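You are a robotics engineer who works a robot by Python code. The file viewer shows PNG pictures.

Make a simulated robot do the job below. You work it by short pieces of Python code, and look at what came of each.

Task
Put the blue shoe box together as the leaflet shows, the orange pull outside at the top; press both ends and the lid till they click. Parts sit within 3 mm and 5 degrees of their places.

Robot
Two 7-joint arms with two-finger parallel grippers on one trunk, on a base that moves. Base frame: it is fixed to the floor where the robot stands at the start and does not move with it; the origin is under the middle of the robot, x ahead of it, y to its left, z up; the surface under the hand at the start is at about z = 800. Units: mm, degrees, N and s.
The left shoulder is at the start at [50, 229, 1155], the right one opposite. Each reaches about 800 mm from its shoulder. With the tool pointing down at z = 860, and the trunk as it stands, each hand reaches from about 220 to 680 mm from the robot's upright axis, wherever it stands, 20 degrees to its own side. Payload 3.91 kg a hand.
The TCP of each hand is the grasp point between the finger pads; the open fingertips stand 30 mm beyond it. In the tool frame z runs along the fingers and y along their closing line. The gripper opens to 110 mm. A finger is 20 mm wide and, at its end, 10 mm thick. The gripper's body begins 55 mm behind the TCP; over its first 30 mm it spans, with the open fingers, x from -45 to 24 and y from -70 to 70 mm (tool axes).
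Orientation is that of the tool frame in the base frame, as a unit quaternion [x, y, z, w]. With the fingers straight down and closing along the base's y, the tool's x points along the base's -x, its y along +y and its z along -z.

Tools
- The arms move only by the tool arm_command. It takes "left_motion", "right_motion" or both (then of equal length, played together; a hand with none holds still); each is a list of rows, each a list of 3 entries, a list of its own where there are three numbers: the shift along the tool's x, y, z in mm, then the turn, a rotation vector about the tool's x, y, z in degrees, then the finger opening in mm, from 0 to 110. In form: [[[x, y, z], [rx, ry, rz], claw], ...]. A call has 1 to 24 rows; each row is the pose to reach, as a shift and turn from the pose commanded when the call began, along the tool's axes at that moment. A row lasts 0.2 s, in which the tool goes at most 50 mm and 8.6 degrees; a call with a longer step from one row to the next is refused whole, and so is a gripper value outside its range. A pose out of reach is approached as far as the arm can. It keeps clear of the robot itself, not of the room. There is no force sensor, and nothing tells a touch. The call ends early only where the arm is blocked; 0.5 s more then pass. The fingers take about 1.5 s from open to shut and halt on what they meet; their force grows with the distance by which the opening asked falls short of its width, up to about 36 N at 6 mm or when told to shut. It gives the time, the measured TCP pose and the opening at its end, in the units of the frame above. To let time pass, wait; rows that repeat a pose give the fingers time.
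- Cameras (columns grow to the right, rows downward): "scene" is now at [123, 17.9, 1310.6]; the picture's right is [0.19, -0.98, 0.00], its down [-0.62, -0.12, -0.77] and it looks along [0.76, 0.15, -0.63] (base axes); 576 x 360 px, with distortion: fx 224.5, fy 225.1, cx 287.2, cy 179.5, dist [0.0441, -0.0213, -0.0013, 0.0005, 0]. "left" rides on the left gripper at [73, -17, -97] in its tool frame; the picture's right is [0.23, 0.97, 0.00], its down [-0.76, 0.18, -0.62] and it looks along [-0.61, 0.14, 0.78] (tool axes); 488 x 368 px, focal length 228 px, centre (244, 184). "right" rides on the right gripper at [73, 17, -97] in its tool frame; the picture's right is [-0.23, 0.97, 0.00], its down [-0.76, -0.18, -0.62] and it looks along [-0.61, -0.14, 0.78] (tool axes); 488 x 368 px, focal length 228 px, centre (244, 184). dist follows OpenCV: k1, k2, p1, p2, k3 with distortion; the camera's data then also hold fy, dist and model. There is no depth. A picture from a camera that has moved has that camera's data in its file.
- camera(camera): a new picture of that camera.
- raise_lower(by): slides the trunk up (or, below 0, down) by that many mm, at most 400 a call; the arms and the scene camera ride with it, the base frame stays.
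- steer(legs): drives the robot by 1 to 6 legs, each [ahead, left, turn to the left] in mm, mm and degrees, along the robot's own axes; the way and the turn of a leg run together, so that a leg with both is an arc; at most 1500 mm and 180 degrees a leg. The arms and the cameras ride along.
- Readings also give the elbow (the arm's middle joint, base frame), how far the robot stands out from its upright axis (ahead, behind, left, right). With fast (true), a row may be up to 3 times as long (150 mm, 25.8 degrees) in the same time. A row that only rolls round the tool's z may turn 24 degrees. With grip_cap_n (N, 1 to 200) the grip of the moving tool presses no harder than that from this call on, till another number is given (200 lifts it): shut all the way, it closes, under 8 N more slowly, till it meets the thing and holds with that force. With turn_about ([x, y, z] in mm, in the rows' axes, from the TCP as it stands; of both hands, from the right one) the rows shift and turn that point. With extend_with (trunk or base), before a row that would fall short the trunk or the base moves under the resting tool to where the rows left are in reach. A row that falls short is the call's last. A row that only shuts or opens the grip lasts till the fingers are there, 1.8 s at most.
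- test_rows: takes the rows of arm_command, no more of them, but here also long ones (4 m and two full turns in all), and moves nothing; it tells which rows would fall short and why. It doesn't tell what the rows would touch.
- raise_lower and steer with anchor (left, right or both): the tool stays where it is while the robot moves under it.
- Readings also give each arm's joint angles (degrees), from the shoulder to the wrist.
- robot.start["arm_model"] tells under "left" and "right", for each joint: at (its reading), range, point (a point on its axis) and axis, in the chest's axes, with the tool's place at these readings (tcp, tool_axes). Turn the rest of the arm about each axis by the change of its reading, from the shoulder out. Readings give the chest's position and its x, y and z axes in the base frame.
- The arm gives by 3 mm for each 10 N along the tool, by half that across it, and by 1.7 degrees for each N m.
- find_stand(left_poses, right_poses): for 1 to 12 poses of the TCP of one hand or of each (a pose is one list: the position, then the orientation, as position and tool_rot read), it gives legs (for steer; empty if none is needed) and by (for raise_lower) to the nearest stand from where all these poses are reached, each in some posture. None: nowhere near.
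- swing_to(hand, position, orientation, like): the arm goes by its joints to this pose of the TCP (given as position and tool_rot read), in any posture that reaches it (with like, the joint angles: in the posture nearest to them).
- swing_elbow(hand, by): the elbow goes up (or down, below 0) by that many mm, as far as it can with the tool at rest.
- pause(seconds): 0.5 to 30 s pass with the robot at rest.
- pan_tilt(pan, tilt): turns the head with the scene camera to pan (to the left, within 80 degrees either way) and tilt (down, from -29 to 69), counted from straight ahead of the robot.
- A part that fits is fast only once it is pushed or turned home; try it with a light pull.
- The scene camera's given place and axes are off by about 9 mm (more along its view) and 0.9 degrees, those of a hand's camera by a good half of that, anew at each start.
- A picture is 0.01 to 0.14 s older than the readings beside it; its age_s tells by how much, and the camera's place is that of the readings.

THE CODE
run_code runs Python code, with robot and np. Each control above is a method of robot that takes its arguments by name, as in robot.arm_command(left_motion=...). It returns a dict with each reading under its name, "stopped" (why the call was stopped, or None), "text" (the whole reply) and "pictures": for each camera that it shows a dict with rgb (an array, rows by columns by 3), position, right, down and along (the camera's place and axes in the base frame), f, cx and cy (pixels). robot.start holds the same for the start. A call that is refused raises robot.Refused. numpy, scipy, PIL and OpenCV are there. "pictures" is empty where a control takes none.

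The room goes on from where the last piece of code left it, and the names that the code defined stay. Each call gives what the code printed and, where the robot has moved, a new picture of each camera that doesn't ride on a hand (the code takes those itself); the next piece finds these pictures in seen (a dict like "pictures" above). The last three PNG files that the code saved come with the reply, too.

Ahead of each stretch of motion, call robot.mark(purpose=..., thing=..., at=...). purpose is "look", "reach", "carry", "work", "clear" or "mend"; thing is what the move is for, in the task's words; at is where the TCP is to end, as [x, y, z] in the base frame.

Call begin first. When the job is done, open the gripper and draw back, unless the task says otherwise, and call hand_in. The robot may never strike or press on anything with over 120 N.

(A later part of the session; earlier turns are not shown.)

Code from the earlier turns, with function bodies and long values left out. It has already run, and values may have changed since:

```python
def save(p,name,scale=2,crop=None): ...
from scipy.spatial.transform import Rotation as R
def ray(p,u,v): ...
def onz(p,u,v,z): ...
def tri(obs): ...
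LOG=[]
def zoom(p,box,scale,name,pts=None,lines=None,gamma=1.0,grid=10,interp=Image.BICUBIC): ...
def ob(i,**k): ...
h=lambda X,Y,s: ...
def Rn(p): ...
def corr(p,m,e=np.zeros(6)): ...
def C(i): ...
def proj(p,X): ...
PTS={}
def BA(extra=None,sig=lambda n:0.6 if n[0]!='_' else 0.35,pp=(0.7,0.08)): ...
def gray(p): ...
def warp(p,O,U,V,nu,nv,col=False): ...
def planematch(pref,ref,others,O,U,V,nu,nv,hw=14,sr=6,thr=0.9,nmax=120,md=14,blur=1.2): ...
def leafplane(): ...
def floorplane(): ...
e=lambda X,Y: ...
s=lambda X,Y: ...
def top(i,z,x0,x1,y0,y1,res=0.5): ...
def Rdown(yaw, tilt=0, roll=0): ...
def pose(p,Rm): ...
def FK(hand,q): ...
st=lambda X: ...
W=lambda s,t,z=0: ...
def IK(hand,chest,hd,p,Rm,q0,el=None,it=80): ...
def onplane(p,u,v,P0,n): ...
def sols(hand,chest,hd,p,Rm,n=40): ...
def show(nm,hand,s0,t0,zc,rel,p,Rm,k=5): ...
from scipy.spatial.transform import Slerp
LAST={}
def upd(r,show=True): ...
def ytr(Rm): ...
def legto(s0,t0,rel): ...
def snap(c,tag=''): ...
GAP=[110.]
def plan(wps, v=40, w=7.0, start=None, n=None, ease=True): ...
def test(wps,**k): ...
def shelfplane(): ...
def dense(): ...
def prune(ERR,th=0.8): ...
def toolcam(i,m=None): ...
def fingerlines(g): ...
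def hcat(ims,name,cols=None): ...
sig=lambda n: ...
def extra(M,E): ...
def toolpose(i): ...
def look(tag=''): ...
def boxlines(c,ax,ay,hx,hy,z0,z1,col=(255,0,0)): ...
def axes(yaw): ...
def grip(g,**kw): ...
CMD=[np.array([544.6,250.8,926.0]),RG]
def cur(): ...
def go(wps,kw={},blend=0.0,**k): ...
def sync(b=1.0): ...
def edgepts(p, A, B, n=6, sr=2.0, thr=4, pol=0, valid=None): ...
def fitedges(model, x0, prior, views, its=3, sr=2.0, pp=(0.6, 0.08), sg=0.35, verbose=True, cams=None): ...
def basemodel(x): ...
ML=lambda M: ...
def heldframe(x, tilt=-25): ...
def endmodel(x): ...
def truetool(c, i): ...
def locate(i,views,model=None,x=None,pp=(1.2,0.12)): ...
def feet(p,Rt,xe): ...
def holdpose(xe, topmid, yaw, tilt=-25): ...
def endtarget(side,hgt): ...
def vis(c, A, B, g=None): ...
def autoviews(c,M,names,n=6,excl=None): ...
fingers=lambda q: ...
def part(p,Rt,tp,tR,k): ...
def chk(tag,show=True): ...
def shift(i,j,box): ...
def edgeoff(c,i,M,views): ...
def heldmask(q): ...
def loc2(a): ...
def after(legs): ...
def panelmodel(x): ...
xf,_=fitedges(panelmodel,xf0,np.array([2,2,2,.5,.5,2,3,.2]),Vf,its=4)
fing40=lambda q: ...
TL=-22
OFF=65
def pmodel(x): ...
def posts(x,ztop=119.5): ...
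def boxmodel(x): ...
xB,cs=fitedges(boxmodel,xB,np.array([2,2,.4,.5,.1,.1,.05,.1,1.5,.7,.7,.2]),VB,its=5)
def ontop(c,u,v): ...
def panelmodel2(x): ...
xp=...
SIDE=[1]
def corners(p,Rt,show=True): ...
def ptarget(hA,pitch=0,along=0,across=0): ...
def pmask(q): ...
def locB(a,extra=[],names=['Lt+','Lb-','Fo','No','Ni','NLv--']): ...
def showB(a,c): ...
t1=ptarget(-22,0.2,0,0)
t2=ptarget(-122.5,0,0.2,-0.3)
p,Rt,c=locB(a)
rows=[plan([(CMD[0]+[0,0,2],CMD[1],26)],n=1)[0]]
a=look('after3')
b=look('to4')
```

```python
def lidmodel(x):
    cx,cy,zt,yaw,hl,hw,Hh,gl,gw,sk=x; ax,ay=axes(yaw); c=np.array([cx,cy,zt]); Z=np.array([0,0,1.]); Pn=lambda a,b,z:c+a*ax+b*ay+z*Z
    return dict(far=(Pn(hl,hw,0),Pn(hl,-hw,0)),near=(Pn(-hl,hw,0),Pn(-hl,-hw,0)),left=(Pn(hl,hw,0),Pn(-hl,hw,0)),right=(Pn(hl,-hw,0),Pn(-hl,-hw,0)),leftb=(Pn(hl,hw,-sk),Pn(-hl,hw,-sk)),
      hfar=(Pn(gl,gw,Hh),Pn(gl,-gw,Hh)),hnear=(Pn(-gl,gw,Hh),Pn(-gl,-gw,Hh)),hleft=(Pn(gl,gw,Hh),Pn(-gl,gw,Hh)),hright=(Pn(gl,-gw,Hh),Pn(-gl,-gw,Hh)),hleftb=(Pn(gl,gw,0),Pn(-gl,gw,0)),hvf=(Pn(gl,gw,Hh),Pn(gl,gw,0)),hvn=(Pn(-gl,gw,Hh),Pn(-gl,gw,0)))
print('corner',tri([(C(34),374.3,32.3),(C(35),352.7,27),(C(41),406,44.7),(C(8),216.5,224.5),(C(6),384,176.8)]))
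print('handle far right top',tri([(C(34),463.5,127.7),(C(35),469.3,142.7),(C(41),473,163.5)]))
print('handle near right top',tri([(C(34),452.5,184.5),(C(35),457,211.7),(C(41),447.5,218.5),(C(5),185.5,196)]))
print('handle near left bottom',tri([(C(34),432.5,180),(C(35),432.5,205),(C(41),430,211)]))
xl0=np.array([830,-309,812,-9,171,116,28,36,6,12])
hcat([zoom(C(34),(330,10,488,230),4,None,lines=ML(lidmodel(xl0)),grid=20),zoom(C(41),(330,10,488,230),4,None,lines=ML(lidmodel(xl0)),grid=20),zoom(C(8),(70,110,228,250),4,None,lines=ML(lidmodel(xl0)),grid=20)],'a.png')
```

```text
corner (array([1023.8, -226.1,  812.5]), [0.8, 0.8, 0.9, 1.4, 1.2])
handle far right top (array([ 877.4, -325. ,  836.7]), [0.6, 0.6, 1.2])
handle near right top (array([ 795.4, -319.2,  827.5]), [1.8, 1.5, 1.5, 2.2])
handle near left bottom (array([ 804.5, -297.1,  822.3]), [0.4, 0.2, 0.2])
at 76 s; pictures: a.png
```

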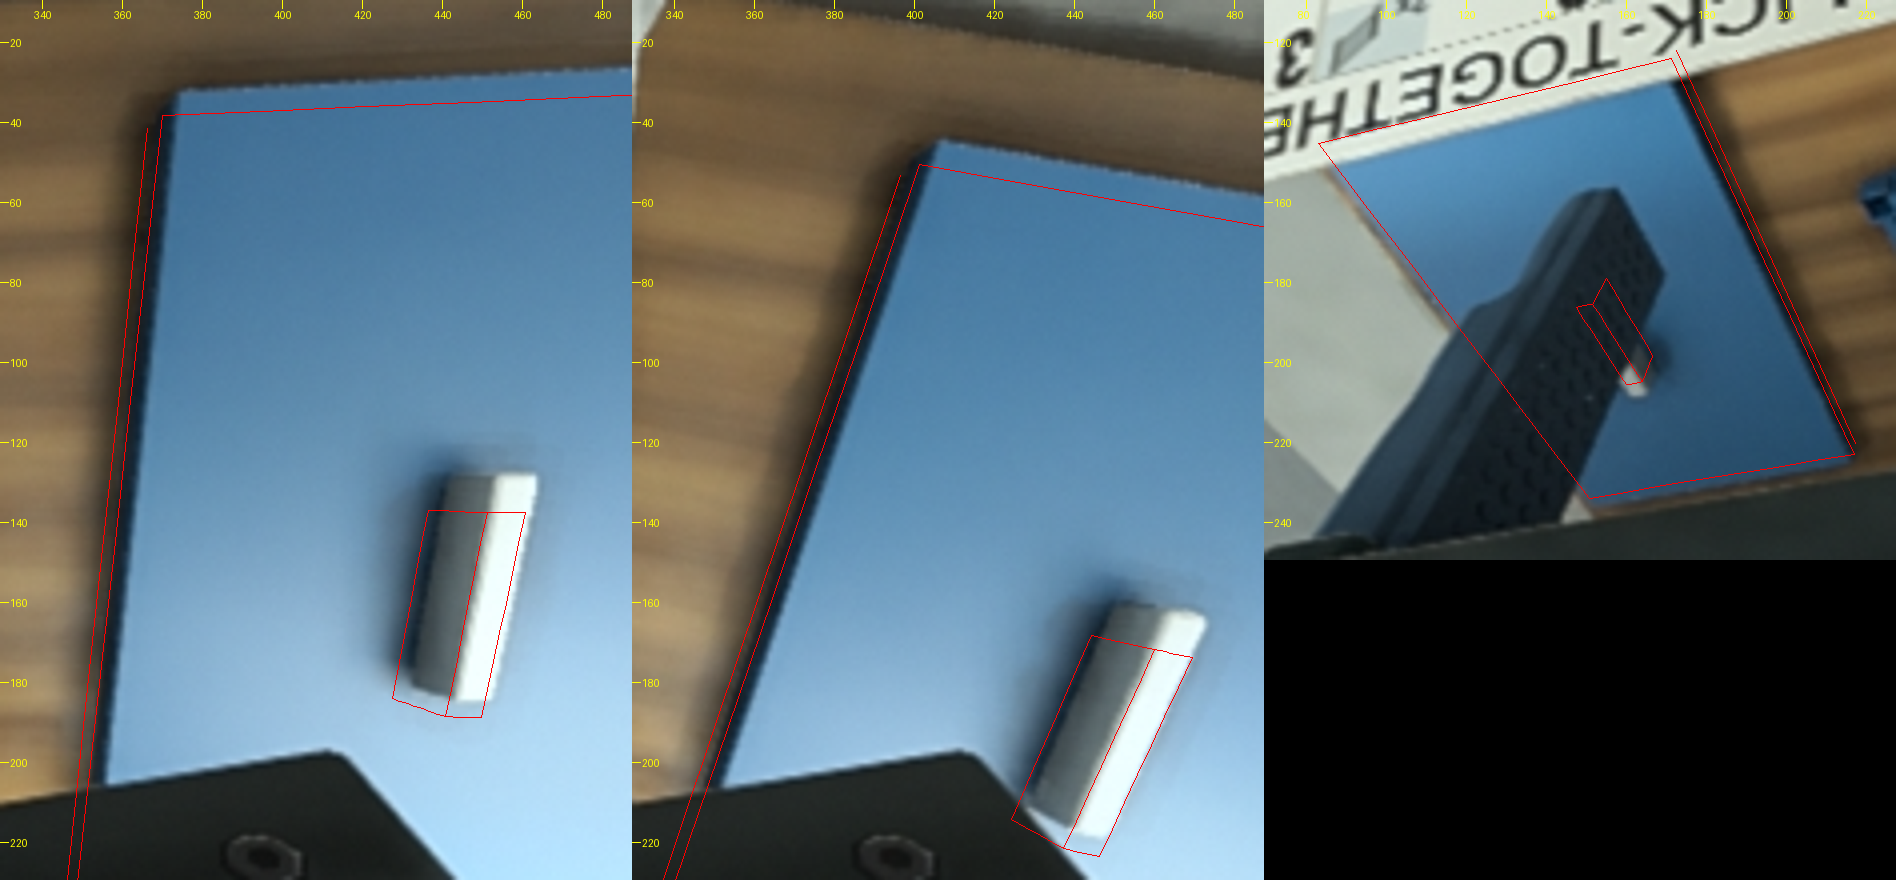

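```python
xl0=np.array([838.5,-312.5,813,-8.8,170,114,25,38,6.5,6])
VLd={34:[('far',.03,.5,4),('left',.03,.6,5),('hfar',.2,.8,1),('hnear',.2,.8,1),('hleft',.1,.9,3),('hright',.1,.9,3),('hleftb',.1,.9,3),('hvn',.2,.8,1)],
     35:[('far',.03,.45,4),('left',.03,.55,5),('hfar',.2,.8,1),('hnear',.2,.8,1),('hleft',.1,.9,3),('hright',.1,.9,3),('hleftb',.1,.9,3),('hvn',.2,.8,1)],
     41:[('far',.03,.3,3),('left',.03,.6,5),('hfar',.2,.8,1),('hnear',.2,.8,1),('hleft',.1,.9,3),('hright',.1,.9,3),('hleftb',.1,.9,3)],
     8:[('far',.03,.9,5),('left',.03,.9,6),('right',.65,.9,3),('hfar',.2,.8,1)],
     5:[('left',.25,.55,3),('right',.25,.45,2),('hfar',.2,.8,1),('hnear',.2,.8,1),('hright',.1,.9,2),('hleft',.1,.9,2)],
     6:[('far',.05,.95,4),('left',.03,.45,3),('right',.03,.45,3)]}
xl,csl=fitedges(lidmodel,xl0,np.array([4,4,4,1,3,3,4,4,1.5,.1]),VLd,its=6,sr=3)
print(st(xl[:3]))
hcat([zoom(csl[34],(330,10,488,230),4,None,lines=ML(lidmodel(xl)),grid=20),zoom(csl[41],(330,10,488,230),4,None,lines=ML(lidmodel(xl)),grid=20),zoom(csl[8],(70,110,228,250),4,None,lines=ML(lidmodel(xl)),grid=20)],'a.png')
leg=legto(-275,-520,52); print(leg)
r=upd(robot.steer(legs=[leg],anchor='right')); print(st(LAST['robot x, y, heading'][:2]+[0]))
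a=look('standC'); sync(1)
```

```text
x [838.93, -313.61, 814.69, -8.66, 169.25, 115.06, 22.32, 39.6, 6.43, 6.0] 
sd [0.48, 0.81, 1.11, 0.11, 0.6, 0.38, 0.3, 0.22, 0.1, 0.1]
 pic 34 [0.36, 0.38, 0.08, 0.03, -0.05, -0.0] {'far': (4, 0.04), 'left': (5, -0.02), 'hfar': (1, 0.14), 'hnear': (1, -0.2), 'hleft': (3, -0.08), 'hright': (3, 0.04), 'hleftb': (3, -0.01), 'hvn': (1, 0.05)}
 pic 35 [-0.1, 0.03, -0.13, -0.0, 0.03, 0.03] {'far': (4, -0.07), 'left': (5, -0.07), 'hfar': (1, 0.29), 'hnear': (1, 0.27), 'hleft': (3, 0.03), 'hright': (3, -0.02), 'hleftb': (3, 0.21), 'hvn': (1, 0.12)}
 pic 41 [-0.06, -0.07, 0.52, -0.06, 0.02, 0.01] {'far': (3, 0.05), 'left': (5, -0.08), 'hfar': (1, -0.33), 'hnear': (1, 0.14), 'hleft': (3, -0.03), 'hright': (3, 0.22), 'hleftb': (3, 0.06)}
 pic 8 [-0.0, -0.03, -0.27, 0.06, -0.01, -0.02] {'far': (5, 0.05), 'left': (6, 0.15), 'right': (3, -1.17), 'hfar': (1, -0.4)}
 pic 5 [-0.3, -0.34, -0.13, -0.05, 0.06, -0.08] {'left': (3, 0.18), 'right': (2, 0.22), 'hfar': (1, -0.41), 'hnear': (1, -0.09), 'hright': (2, -0.31), 'hleft': (2, 0.06)}
 pic 6 [0.1, 0.05, -0.11, 0.05, -0.0, 0.03] {'far': (4, 0.07), 'left': (3, 0.32), 'right': (3, -0.97)}
[ 432.  -785.8  814.7]
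[-143.6006816511086, -61.10237068110619, -25.349999999999994]
stopped None t 80.3 | R [828.9, 205.7, 1030.0] ypr [264.62, -21.87, 0.05] gap 30.1 q [68.9, 53.9, -70.4, 76.4, -94.4, 69.1, -22.3] elbow(s,t,z) [ 240.  -624.9 1214.1] base [177.5, 55.1, 43.4] chest z 1279.2
[-276.9 -519.6    0. ]
   pic 56 cam-derived tcp [ 829.   206.3 1029.2] [264.54, -21.81, 0.08]
CMD [ 829.   206.  1029.6] [264.57, -21.83, 0.07]
at 80 s; pictures: scene, a.png
```

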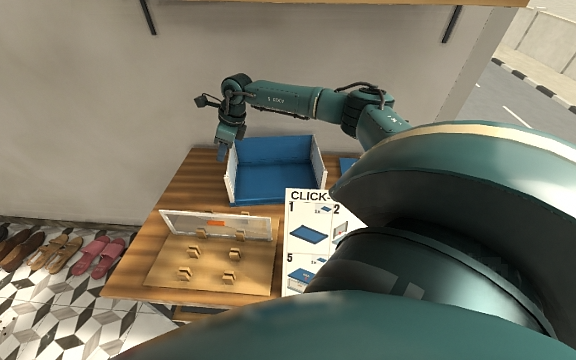

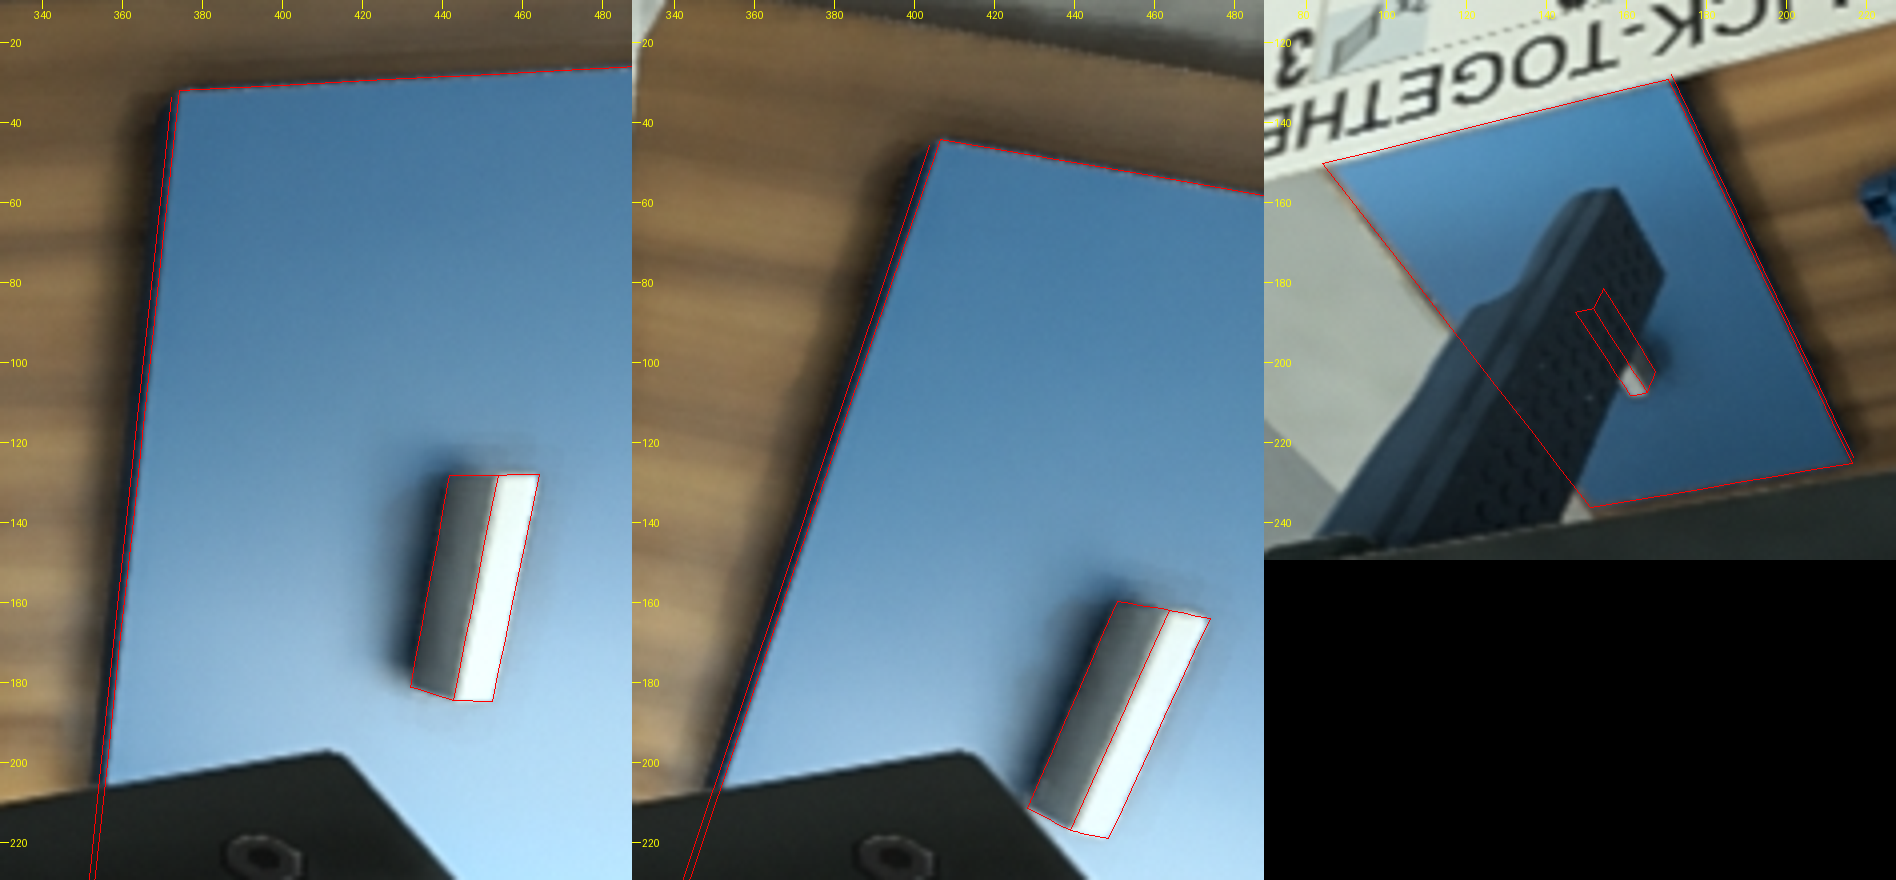

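```python
def segdist(A,B,Cc,D):
    a=np.linspace(A,B,30);b=np.linspace(Cc,D,60); return np.linalg.norm(a[:,None]-b[None],axis=2).min()
def sim(wps,q=None,chest=None,hd=None,start=None):
    q=np.array(LAST['right_joint angles'] if q is None else q); chest=np.array(LAST['chest position'] if chest is None else chest); hd=LAST['robot x, y, heading'][2] if hd is None else hd
    p0,R0=start or cur()
    for p1,R1,*_ in wps:
        sl=Slerp([0,1],R.concatenate([R0,R1])); dm=1e9
        for f in np.linspace(.05,1,20):
            q,e_,pts=IK('right',chest,hd,p0+f*(np.array(p1)-p0),sl(f),q)
            dm=min(dm,segdist(pts[1],pts[3],PTS['leafTL'],PTS['leafTR']),segdist(pts[3],pts[5],PTS['leafTL'],PTS['leafTR']))
        print(np.round(p1),'q',np.round(q).astype(int),'err %.1f'%e_,'elbow',st(pts[3]).round(),'wrist',st(pts[5]).round(),'axis to leaflet %.0f'%dm); p0,R0=np.array(p1),R1
    return q
# check on a past move
r=LOG[48]['r']; sim([(np.array(LOG[53]['r']['right_position']),R.from_quat(LOG[53]['r']['right_tool_rot']))],r['right_joint angles'],r['chest position'],r['robot x, y, heading'][2],toolpose(48)); print(LOG[53]['r']['right_joint angles'])
r=LOG[41]['r']; sim([(np.array(LOG[43]['r']['right_position']),R.from_quat(LOG[43]['r']['right_tool_rot']))],r['right_joint angles'],r['chest position'],r['robot x, y, heading'][2],toolpose(41)); print(LOG[43]['r']['right_joint angles'])
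ax,ay=axes(xf[3]); gf=np.array([xf[0],xf[1],926-9])+OFF*ay; RG=Rdown(270+xf[3],TL)
RP=Rdown(270+xB[3],TL); gF=np.array([806.4,119,930])
path=[(gf+[0,0,62],RG),(gf,RG),(gf+[0,0,150],RG),(gF+[0,0,140],RP),(gF,RP),(gF+[0,0,90],RP),([839,-313,950],Rdown(171.3,0)),([839,-313,847],Rdown(171.3,0)),([839,-313,1000],Rdown(171.3,0)),([910,56,1000],Rdown(270.9,0)),([910,56,975],Rdown(270.9,0))]
sim(path)
```

```text
[1011.  121.  930.] q [  74   98 -105   40  -41   72  -92] err 0.0 elbow [ 264. -459. 1186.] wrist [ 548. -401. 1106.] axis to leaflet 128
[70.7, 96.9, -103.5, 37.9, -38.7, 72.0, -93.0]
[745. 286. 916.] q [ 66  49 -88  81 -97  51 -18] err 0.0 elbow [ 157. -547. 1190.] wrist [ 249. -278. 1092.] axis to leaflet 95
[66.6, 49.0, -88.9, 81.2, -96.0, 50.3, -18.2]
[682. 296. 979.] q [  64   43  -77   94 -114   65   13] err 0.1 elbow [ 226. -575. 1180.] wrist [ 185. -278. 1155.] axis to leaflet 114
[682. 296. 917.] q [  59   41  -79   89 -117   58   11] err 0.0 elbow [ 215. -570. 1155.] wrist [ 185. -278. 1093.] axis to leaflet 76
[ 682.  296. 1067.] q [  73   45  -73   99 -107   75   14] err 0.1 elbow [ 235. -573. 1215.] wrist [ 185. -278. 1243.] axis to leaflet 81
[ 806.  119. 1070.] q [ 68  71 -68  91 -86  72 -30] err 0.2 elbow [ 231. -710. 1241.] wrist [ 347. -433. 1246.] axis to leaflet 162
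[806. 119. 930.] q [ 55  65 -73  82 -89  54 -36] err 0.1 elbow [ 227. -693. 1198.] wrist [ 347. -433. 1106.] axis to leaflet 140
[ 806.  119. 1020.] q [ 63  70 -70  90 -88  65 -32] err 0.0 elbow [ 230. -708. 1228.] wrist [ 347. -433. 1196.] axis to leaflet 142
[ 839 -313  950] q [ 47  96 -86  63 -66  59  12] err 0.0 elbow [ 174. -821. 1290.] wrist [ 432. -785. 1140.] axis to leaflet 176
[ 839 -313  847] q [ 39  81 -94  47 -51  48   2] err 0.1 elbow [ 199. -778. 1227.] wrist [ 432. -785. 1037.] axis to leaflet 143
[ 839 -313 1000] q [ 50 101 -81  67 -70  66  14] err 0.1 elbow [ 160. -835. 1308.] wrist [ 432. -785. 1190.] axis to leaflet 147
[ 910   56 1000] q [  69   54  -69   54 -102   86  -50] err 0.0 elbow [ 239. -625. 1216.] wrist [ 447. -410. 1190.] axis to leaflet 163
[910  56 975] q [  67   53  -70   52 -102   83  -51] err 0.0 elbow [ 237. -621. 1207.] wrist [ 447. -410. 1165.] axis to leaflet 154
at 80 s; pictures: none, as the robot has not moved
```

```python
r=upd(robot.swing_elbow(hand='right',by=50)); sim(path[:5])
go([(gf+[0,0,62],RG,30)],blend=.5); a=look('pre4'); b=snap('scene','pre4')
hcat([zoom(C(a),(170,0,400,230),4,None,lines=ML(panelmodel(xf)),gamma=.7),zoom(C(a),(170,0,400,230),4,None,gamma=.7)],'a.png')
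zoom(C(b),(140,100,360,300),6,'b.png')
```

```text
stopped None t 81.5 | R [828.8, 205.6, 1029.9] ypr [264.62, -22.03, 0.06] gap 30.1 q [85.6, 55.1, -96.9, 76.6, -81.7, 58.8, -22.6] elbow(s,t,z) [ 243.9 -621.7 1261.5] base [177.6, 55.2, 43.4] chest z 1279.5
[682. 296. 979.] q [  83   43 -103   94 -104   52   18] err 0.1 elbow [ 238. -559. 1247.] wrist [ 185. -278. 1155.] axis to leaflet 152
[682. 296. 917.] q [  77   40 -105   88 -108   45   18] err 0.0 elbow [ 230. -548. 1218.] wrist [ 185. -278. 1093.] axis to leaflet 114
[ 682.  296. 1067.] q [ 92  46 -99  99 -96  61  17] err 0.1 elbow [ 241. -570. 1284.] wrist [ 185. -278. 1243.] axis to leaflet 119
[ 806.  119. 1070.] q [ 91  72 -97  92 -79  65 -31] err 0.2 elbow [ 234. -710. 1278.] wrist [ 347. -433. 1246.] axis to leaflet 208
[806. 119. 930.] q [  75   65 -102   82  -78   46  -38] err 0.1 elbow [ 238. -680. 1238.] wrist [ 347. -433. 1106.] axis to leaflet 162
stopped None t 83.2 | R [683.6, 297.5, 977.3] ypr [260.8, -21.86, -0.29] gap 30.1 q [82.5, 42.9, -102.4, 93.9, -104.4, 52.0, 18.5] elbow(s,t,z) [ 238.6 -556.8 1247.6] base [177.6, 55.2, 43.4] chest z 1280.3
   rows 6 off [ 1.9  1.7 -1.7] [-0.18, -0.24, -0.3]
   pic 57 cam-derived tcp [682.7 297.  978.6] [260.95, -21.9, -0.22]
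at 83 s; pictures: scene, a.png, b.png
```

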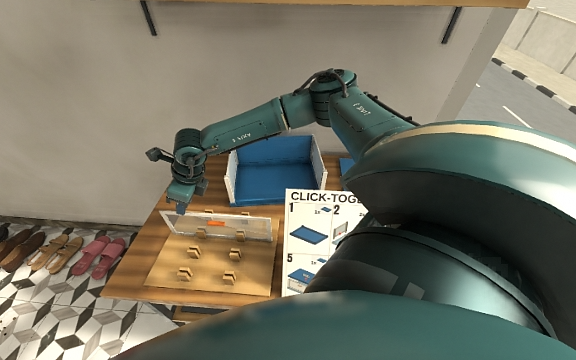

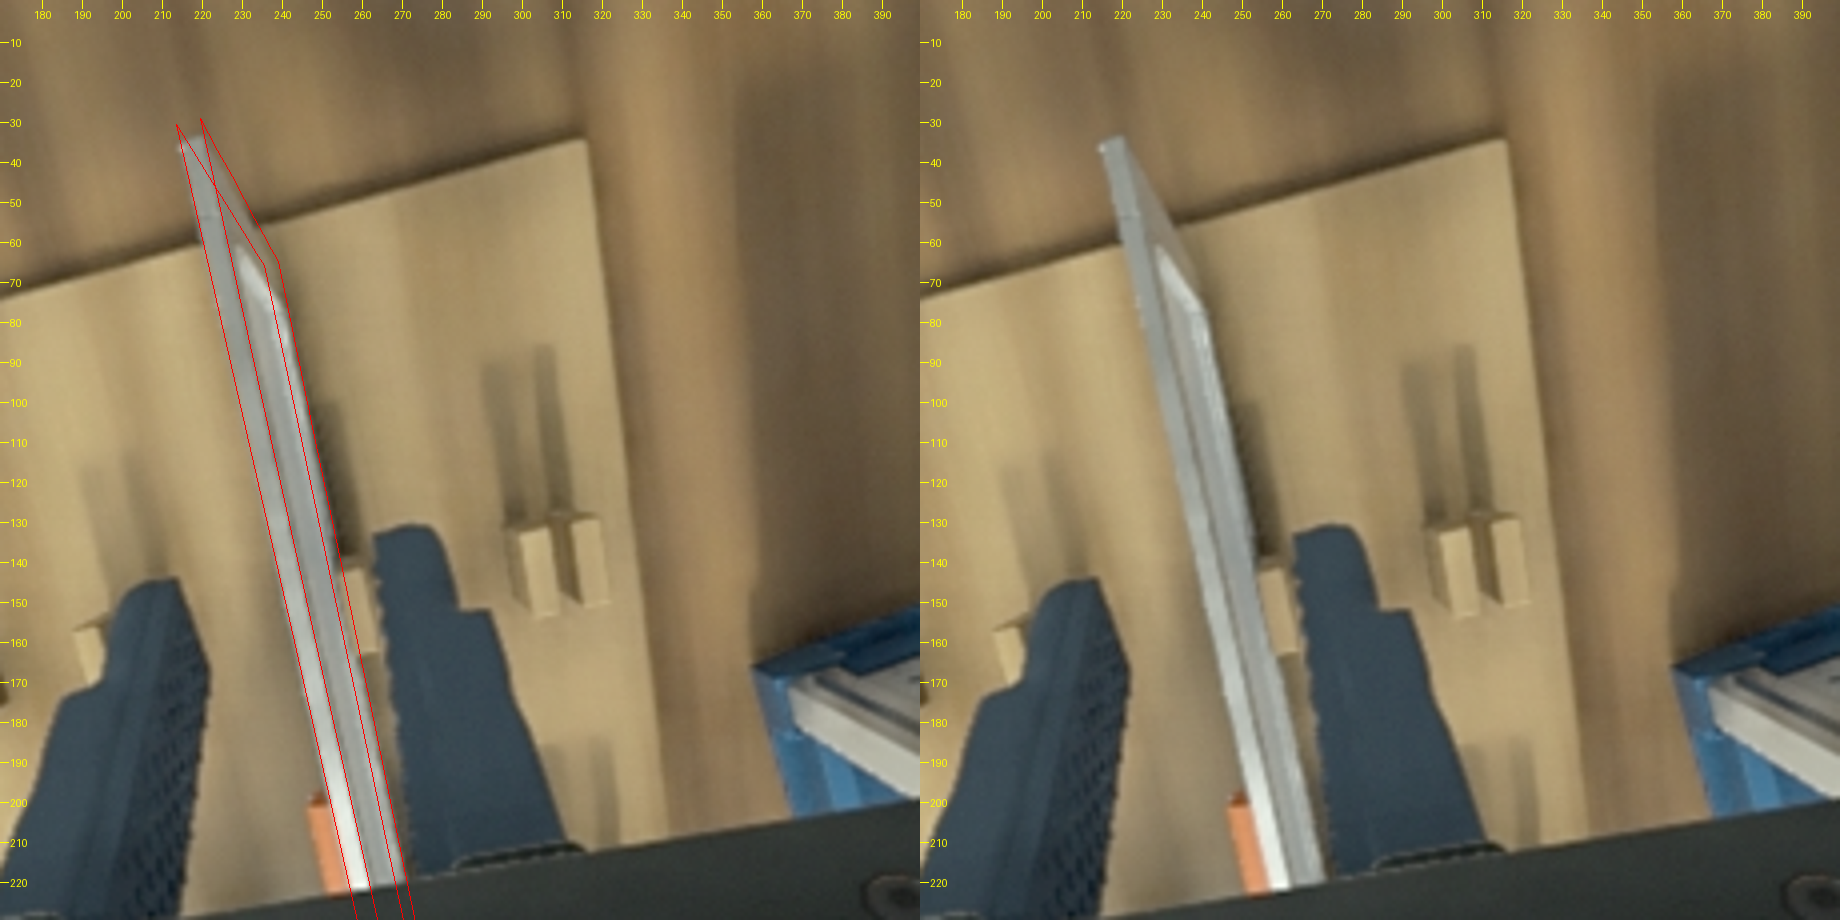

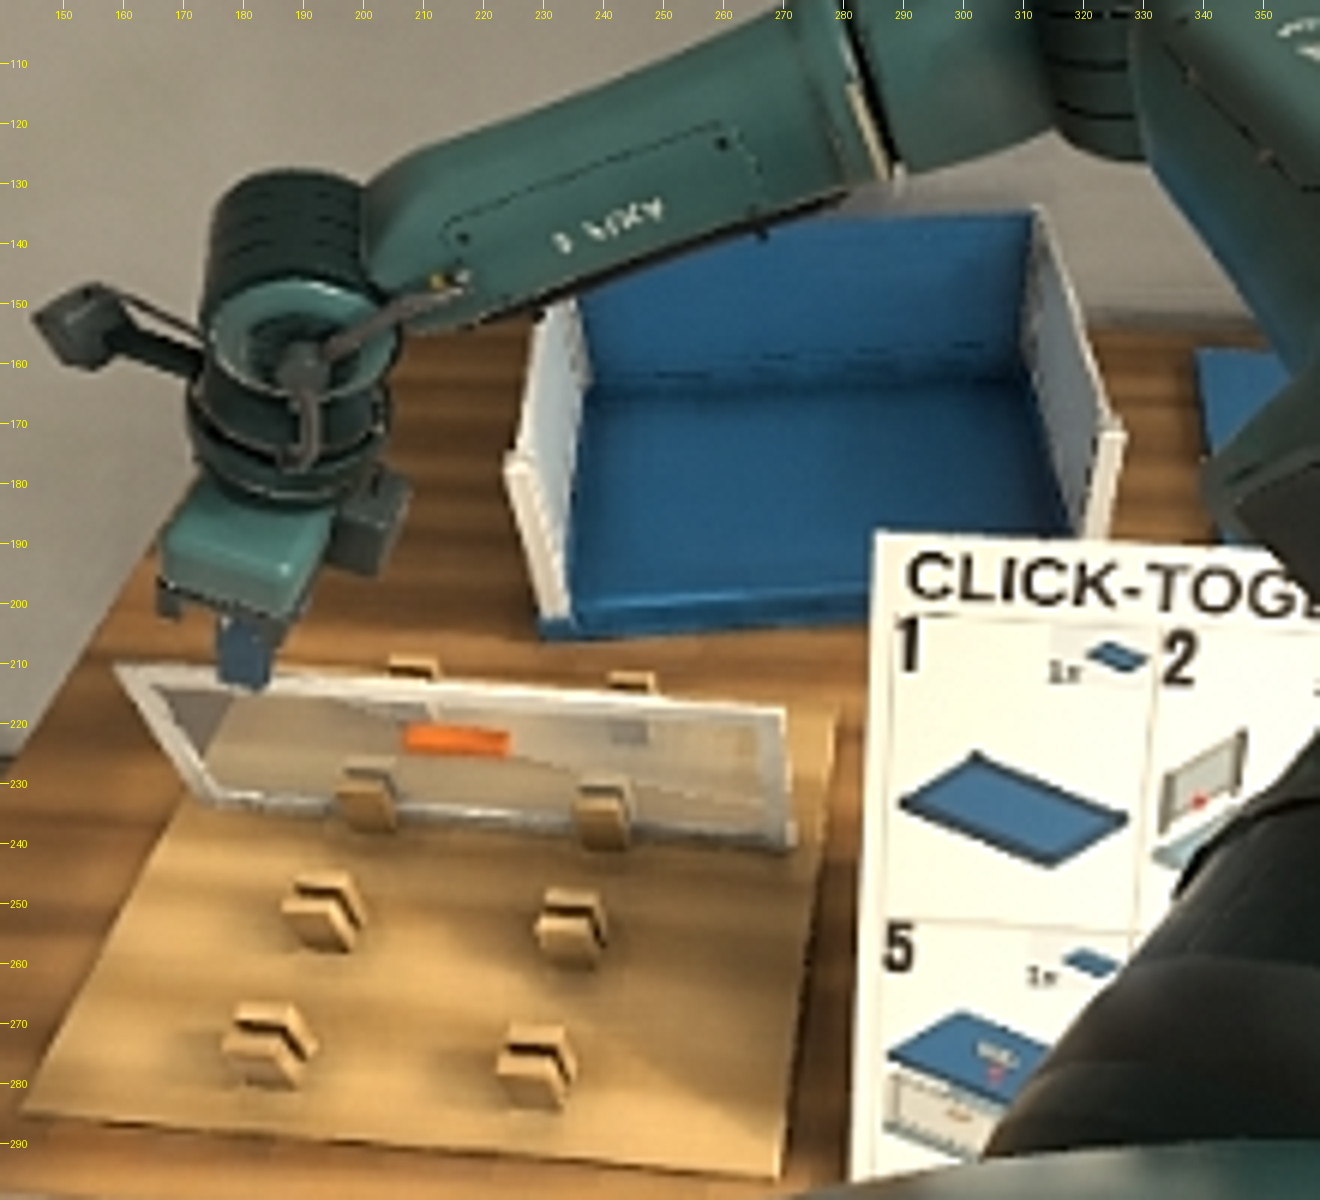

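```python
sync(0.3)
go([(gf+[0.3,0,-0.3],RG,20)],blend=.3); a=look('pre4b'); grip(0); b=look('grip4')
hcat([zoom(toolcam(b),(170,0,290,200),5,None,lines=ML(pmodel(xp)),gamma=.7),zoom(LOG[b],(180,0,245,85),10,None,grid=5,gamma=1.2),zoom(LOG[57],(205,25,245,85),14,None,grid=5)],'a.png')
```

```text
CMD [682.8 296.8 978.1] [260.9, -21.92, -0.17]
stopped None t 84.2 | R [681.7, 297.1, 915.7] ypr [261.39, -21.92, -0.31] gap 19.6 q [76.4, 39.9, -105.0, 88.0, -107.9, 45.2, 17.9] elbow(s,t,z) [ 231.  -547.2 1219.2] base [177.6, 55.2, 43.4] chest z 1280.5
   rows 3 off [-0.3  1.3 -1. ] [-0.12, -0.28, 0.27]
   pic 59 cam-derived tcp [681.2 296.6 916.4] [261.43, -21.88, -0.18]
stopped None t 85.0 | R [681.6, 297.0, 915.7] ypr [261.17, -21.89, 0.39] gap 3.0 q [76.3, 40.0, -104.8, 87.8, -107.0, 45.0, 17.2] elbow(s,t,z) [ 229.7 -546.1 1215.8] base [177.6, 55.2, 43.4] chest z 1280.5
   pic 60 cam-derived tcp [682.2 296.4 915.5] [261.35, -21.85, 0.29]
at 85 s; pictures: scene, a.png
```

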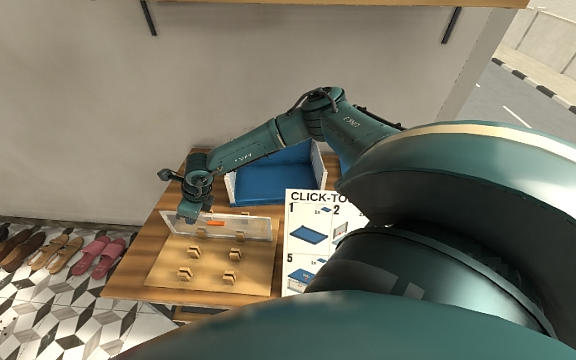

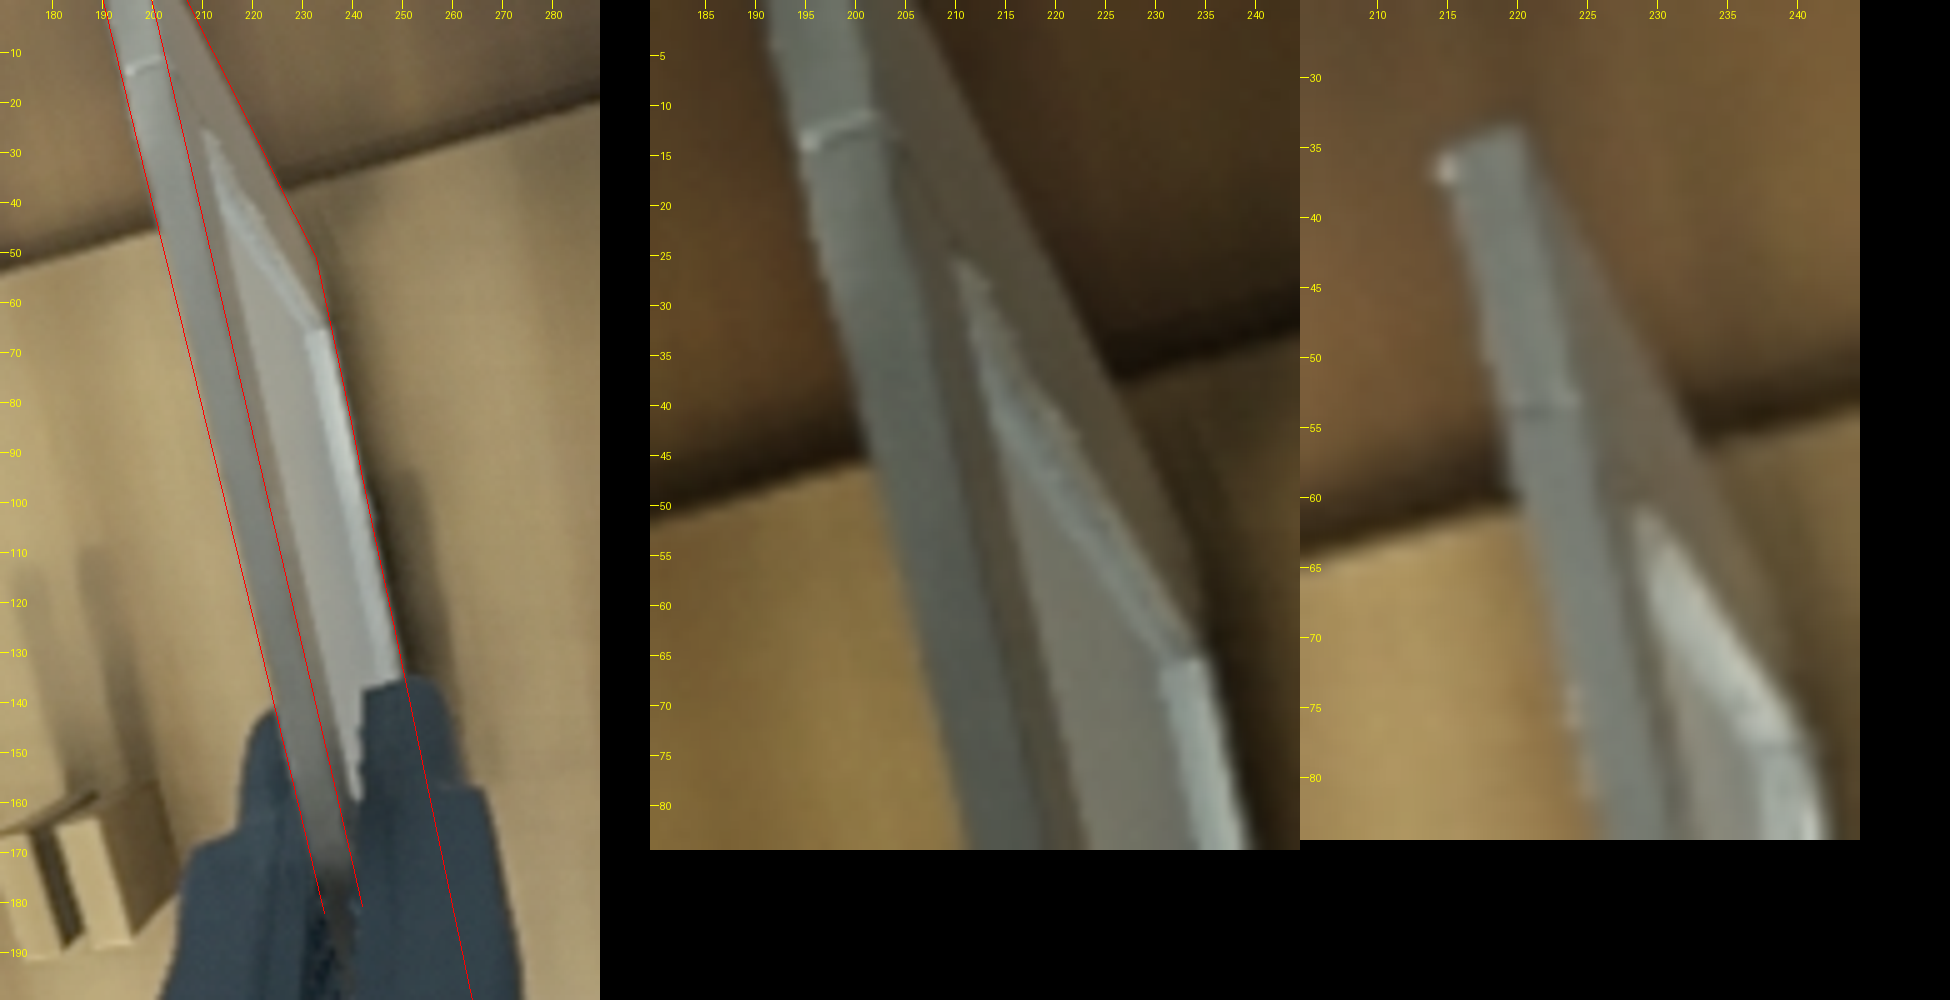

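```python
robot.mark(purpose='carry',thing='front panel with the orange pull',at=[807,120,930])
sync(0.5); SIDE[0]=-1; xpk=xp.copy()
o,F=heldframe([0,0,10.5,0,0,0],TL); X=onplane(toolcam(60),198.3,13.1,o,F[:,2]); sa=(F.T@(X-o))[0]; print(sa)
xp=np.array([sa+11.9-155.6,0.3,10.5,-0.1,0,0,2.02,119,155.6])
for s_ in (1,-1):
    t=xp.copy(); t[4]=0.13*s_; print(s_,Rdown(261,-21.87).apply(heldframe(t,TL)[1][:,0])[2])
tp,tR=ptarget(20,0.6,0,0); tp=tp+[1,-0.7,0]
go([(CMD[0]+[0,0,45],CMD[1],0),([700,293,1050],Rdown(261.5,TL),0),([765,240,1074],Rdown(265,TL),0),(tp,tR,0)],blend=.5); a=look('above4')
zoom(C(a),(150,0,488,260),5,'a.png',lines=ML(boxmodel(xB)),grid=20)
hcat([zoom(toolcam(a),(170,0,290,200),5,None,lines=ML(pmodel(xp)),gamma=.7),zoom(LOG[a],(180,0,265,100),10,None,grid=5,gamma=1.2)],'b.png')
```

```text
CMD [681.9 296.5 916. ] [261.2, -21.92, 0.11]
76.99883456090122
1 -0.004537839329255491
-1 -1.1519226749532654e-09
stopped None t 87.5 | R [807.6, 118.2, 1071.1] ypr [270.43, -21.68, -0.08] gap 3.0 q [87.4, 71.6, -92.8, 91.4, -80.2, 65.7, -30.2] elbow(s,t,z) [ 233.2 -711.  1274.9] base [177.6, 55.2, 43.4] chest z 1280.8
   rows 10 off [ 0.5 -3.1  1.5] [0.28, 0.03, -0.48]
   pic 61 cam-derived tcp [ 807.6  118.9 1071.1] [270.53, -21.7, -0.0]
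at 87 s; pictures: scene, a.png, b.png
```

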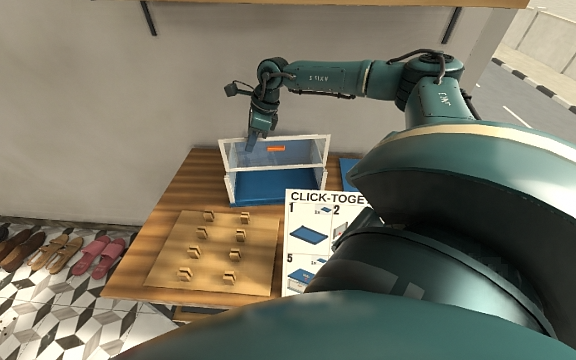

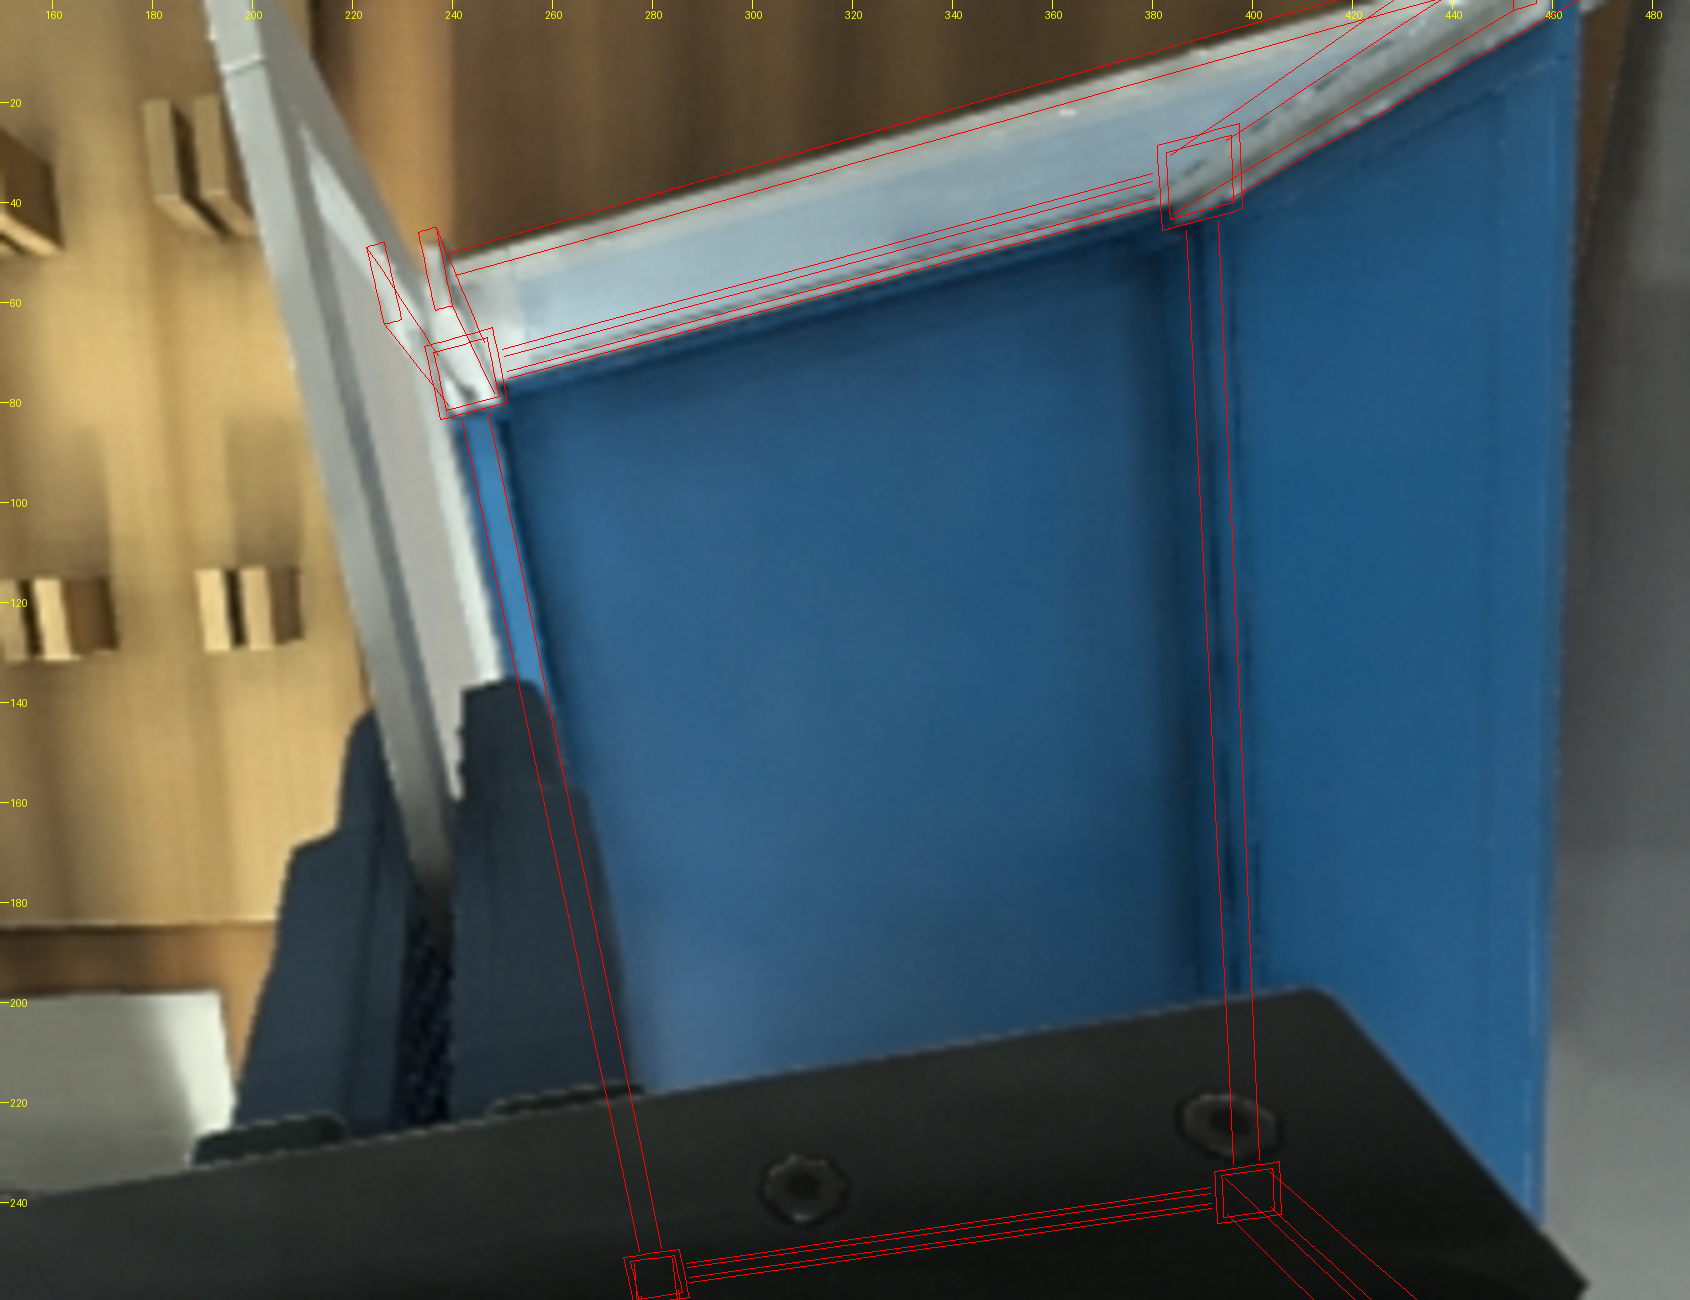

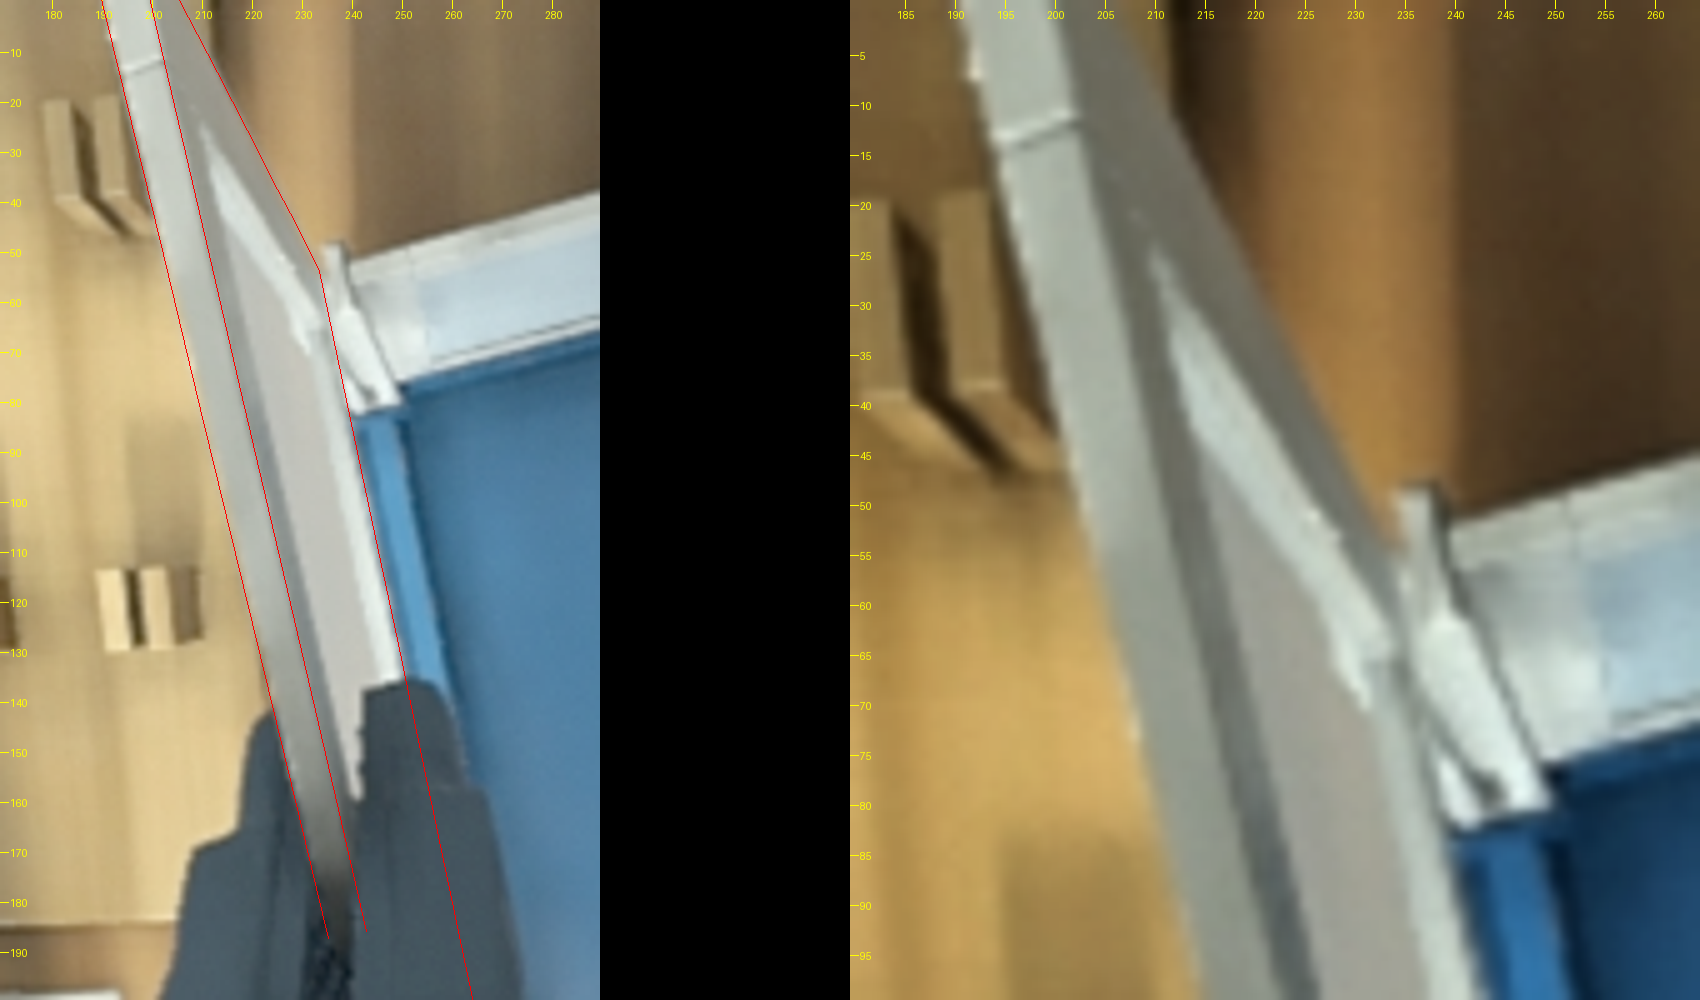

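```python
_box=boxmodel
def boxmodel(x):
    M=_box(x[:12]); ax,ay=axes(x[3]); c=np.array(x[:3]); Z=np.array([0,0,1.])
    for nm,sa,d,Hh in (('B',1,x[12],x[13]),('P',-1,x[14],x[15])):
        for n2,w in (('+',2.05),('-',-2.05)):
            M[nm+'t'+n2]=(c+(sa*x[4]+d+w)*ax+(x[5]-9)*ay+Hh*Z,c+(sa*x[4]+d+w)*ax-(x[5]-9)*ay+Hh*Z)
    return M
xB=np.r_[xB[:12],0,119,0,119]; xB0=xB.copy(); xB[1]-=1.0
fing30=lambda q:(q[:,1]>122)&(((q[:,0]>150)&(q[:,0]<230))|((q[:,0]>254)&(q[:,0]<330)))
M=boxmodel(xB)
VB={54:autoviews(C(54),M,['Lt+','Lb-','No','Ni','NLv--','Bt-'],6,fing30),
    55:autoviews(C(55),M,['Lt-','Lt+','Lb+','No','Ni','Bt+','FLv++'],6,fing30),
    56:autoviews(C(56),M,['Lt-','Lt+','Lb+','No','Ni','Bt+','FLv++'],6,fing30),
    61:autoviews(C(61),M,['Lt+','Lb-','Ni','Bt+'],8,pmask)+[('No',.03,.15,2)]}
xB,cs=fitedges(boxmodel,xB,np.array([2,2,.2,.5,.05,.05,.05,.1,.3,.4,.01,.1,.5,.7,.01,.01]),VB,its=5,sr=2.5)
xp[4]=-.13
xp,_=fitedges(pmodel,xp,np.array([.1,.3,.2,.2,.02,.15,.05,.3,.01]),{61:[('topm',.2,.42,2),('topm',.7,.85,1),('topp',.1,.3,1),('bot',0.22,.45,3),('v',.4,.95,3)]},cams={61:toolcam(61)},pp=(1e-3,1e-4))
p,Rt=truetool(cs[61],61); print(p,ytr(Rt)); corners(p,Rt)
zoom(cs[61],(150,0,488,260),5,'a.png',lines=ML(boxmodel(xB)),grid=20)
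```

```text
x [910.58, 54.47, 820.6, 0.86, 103.07, 158.25, 4.19, 10.4, 119.95, -0.34, -0.08, 7.19, 0.47, 119.58, 0.0, 119.0] 
sd [0.43, 0.38, 0.19, 0.05, 0.05, 0.05, 0.05, 0.1, 0.26, 0.12, 0.01, 0.08, 0.29, 0.43, 0.01, 0.01]
 pic 54 [-0.41, 0.03, 0.11, 0.01, 0.04, -0.01] {'Lt+': (6, 0.02), 'Lb-': (6, 0.01), 'No': (6, -0.03), 'Ni': (6, -0.03), 'NLv--': (6, 0.14), 'Bt-': (6, 0.01)}
 pic 55 [0.48, -0.22, -0.46, -0.02, -0.05, 0.02] {'Lt-': (7, 0.02), 'Lt+': (7, -0.08), 'Lb+': (6, 0.09), 'No': (3, 1.44), 'Ni': (2, -0.2), 'Bt+': (6, -0.02), 'FLv++': (6, -0.04)}
 pic 56 [0.4, 0.08, -0.46, -0.04, -0.04, -0.02] {'Lt-': (7, -0.04), 'Lt+': (7, -0.21), 'Lb+': (6, 0.14), 'No': (3, 1.45), 'Ni': (2, -0.27), 'Bt+': (6, -0.0), 'FLv++': (6, 0.03)}
 pic 61 [-0.48, 0.16, -0.11, 0.06, 0.06, 0.04] {'Lt+': (8, 0.06), 'Lb-': (8, -0.1), 'Ni': (3, -0.08), 'Bt+': (8, 0.03)}
x [-66.69, 0.33, 10.5, -0.29, -0.13, 0.05, 1.99, 118.97, 155.6] 
sd [0.1, 0.2, 0.2, 0.09, 0.02, 0.09, 0.05, 0.3, 0.01]
 pic 61 [-0.0, -0.0, -0.0, -0.0, -0.0, -0.0] {'topm': (3, -0.08), 'topp': (1, 0.46), 'bot': (3, 0.18), 'v': (3, -0.13)}
[ 807.   119.2 1071. ] [270.5 -21.8   0.1]
corners off (across, along, above post top) A,B [[0.71, -0.43, 21.92], [-1.14, -0.42, 22.5]] lean 0.34
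at 87 s; pictures: a.png
```

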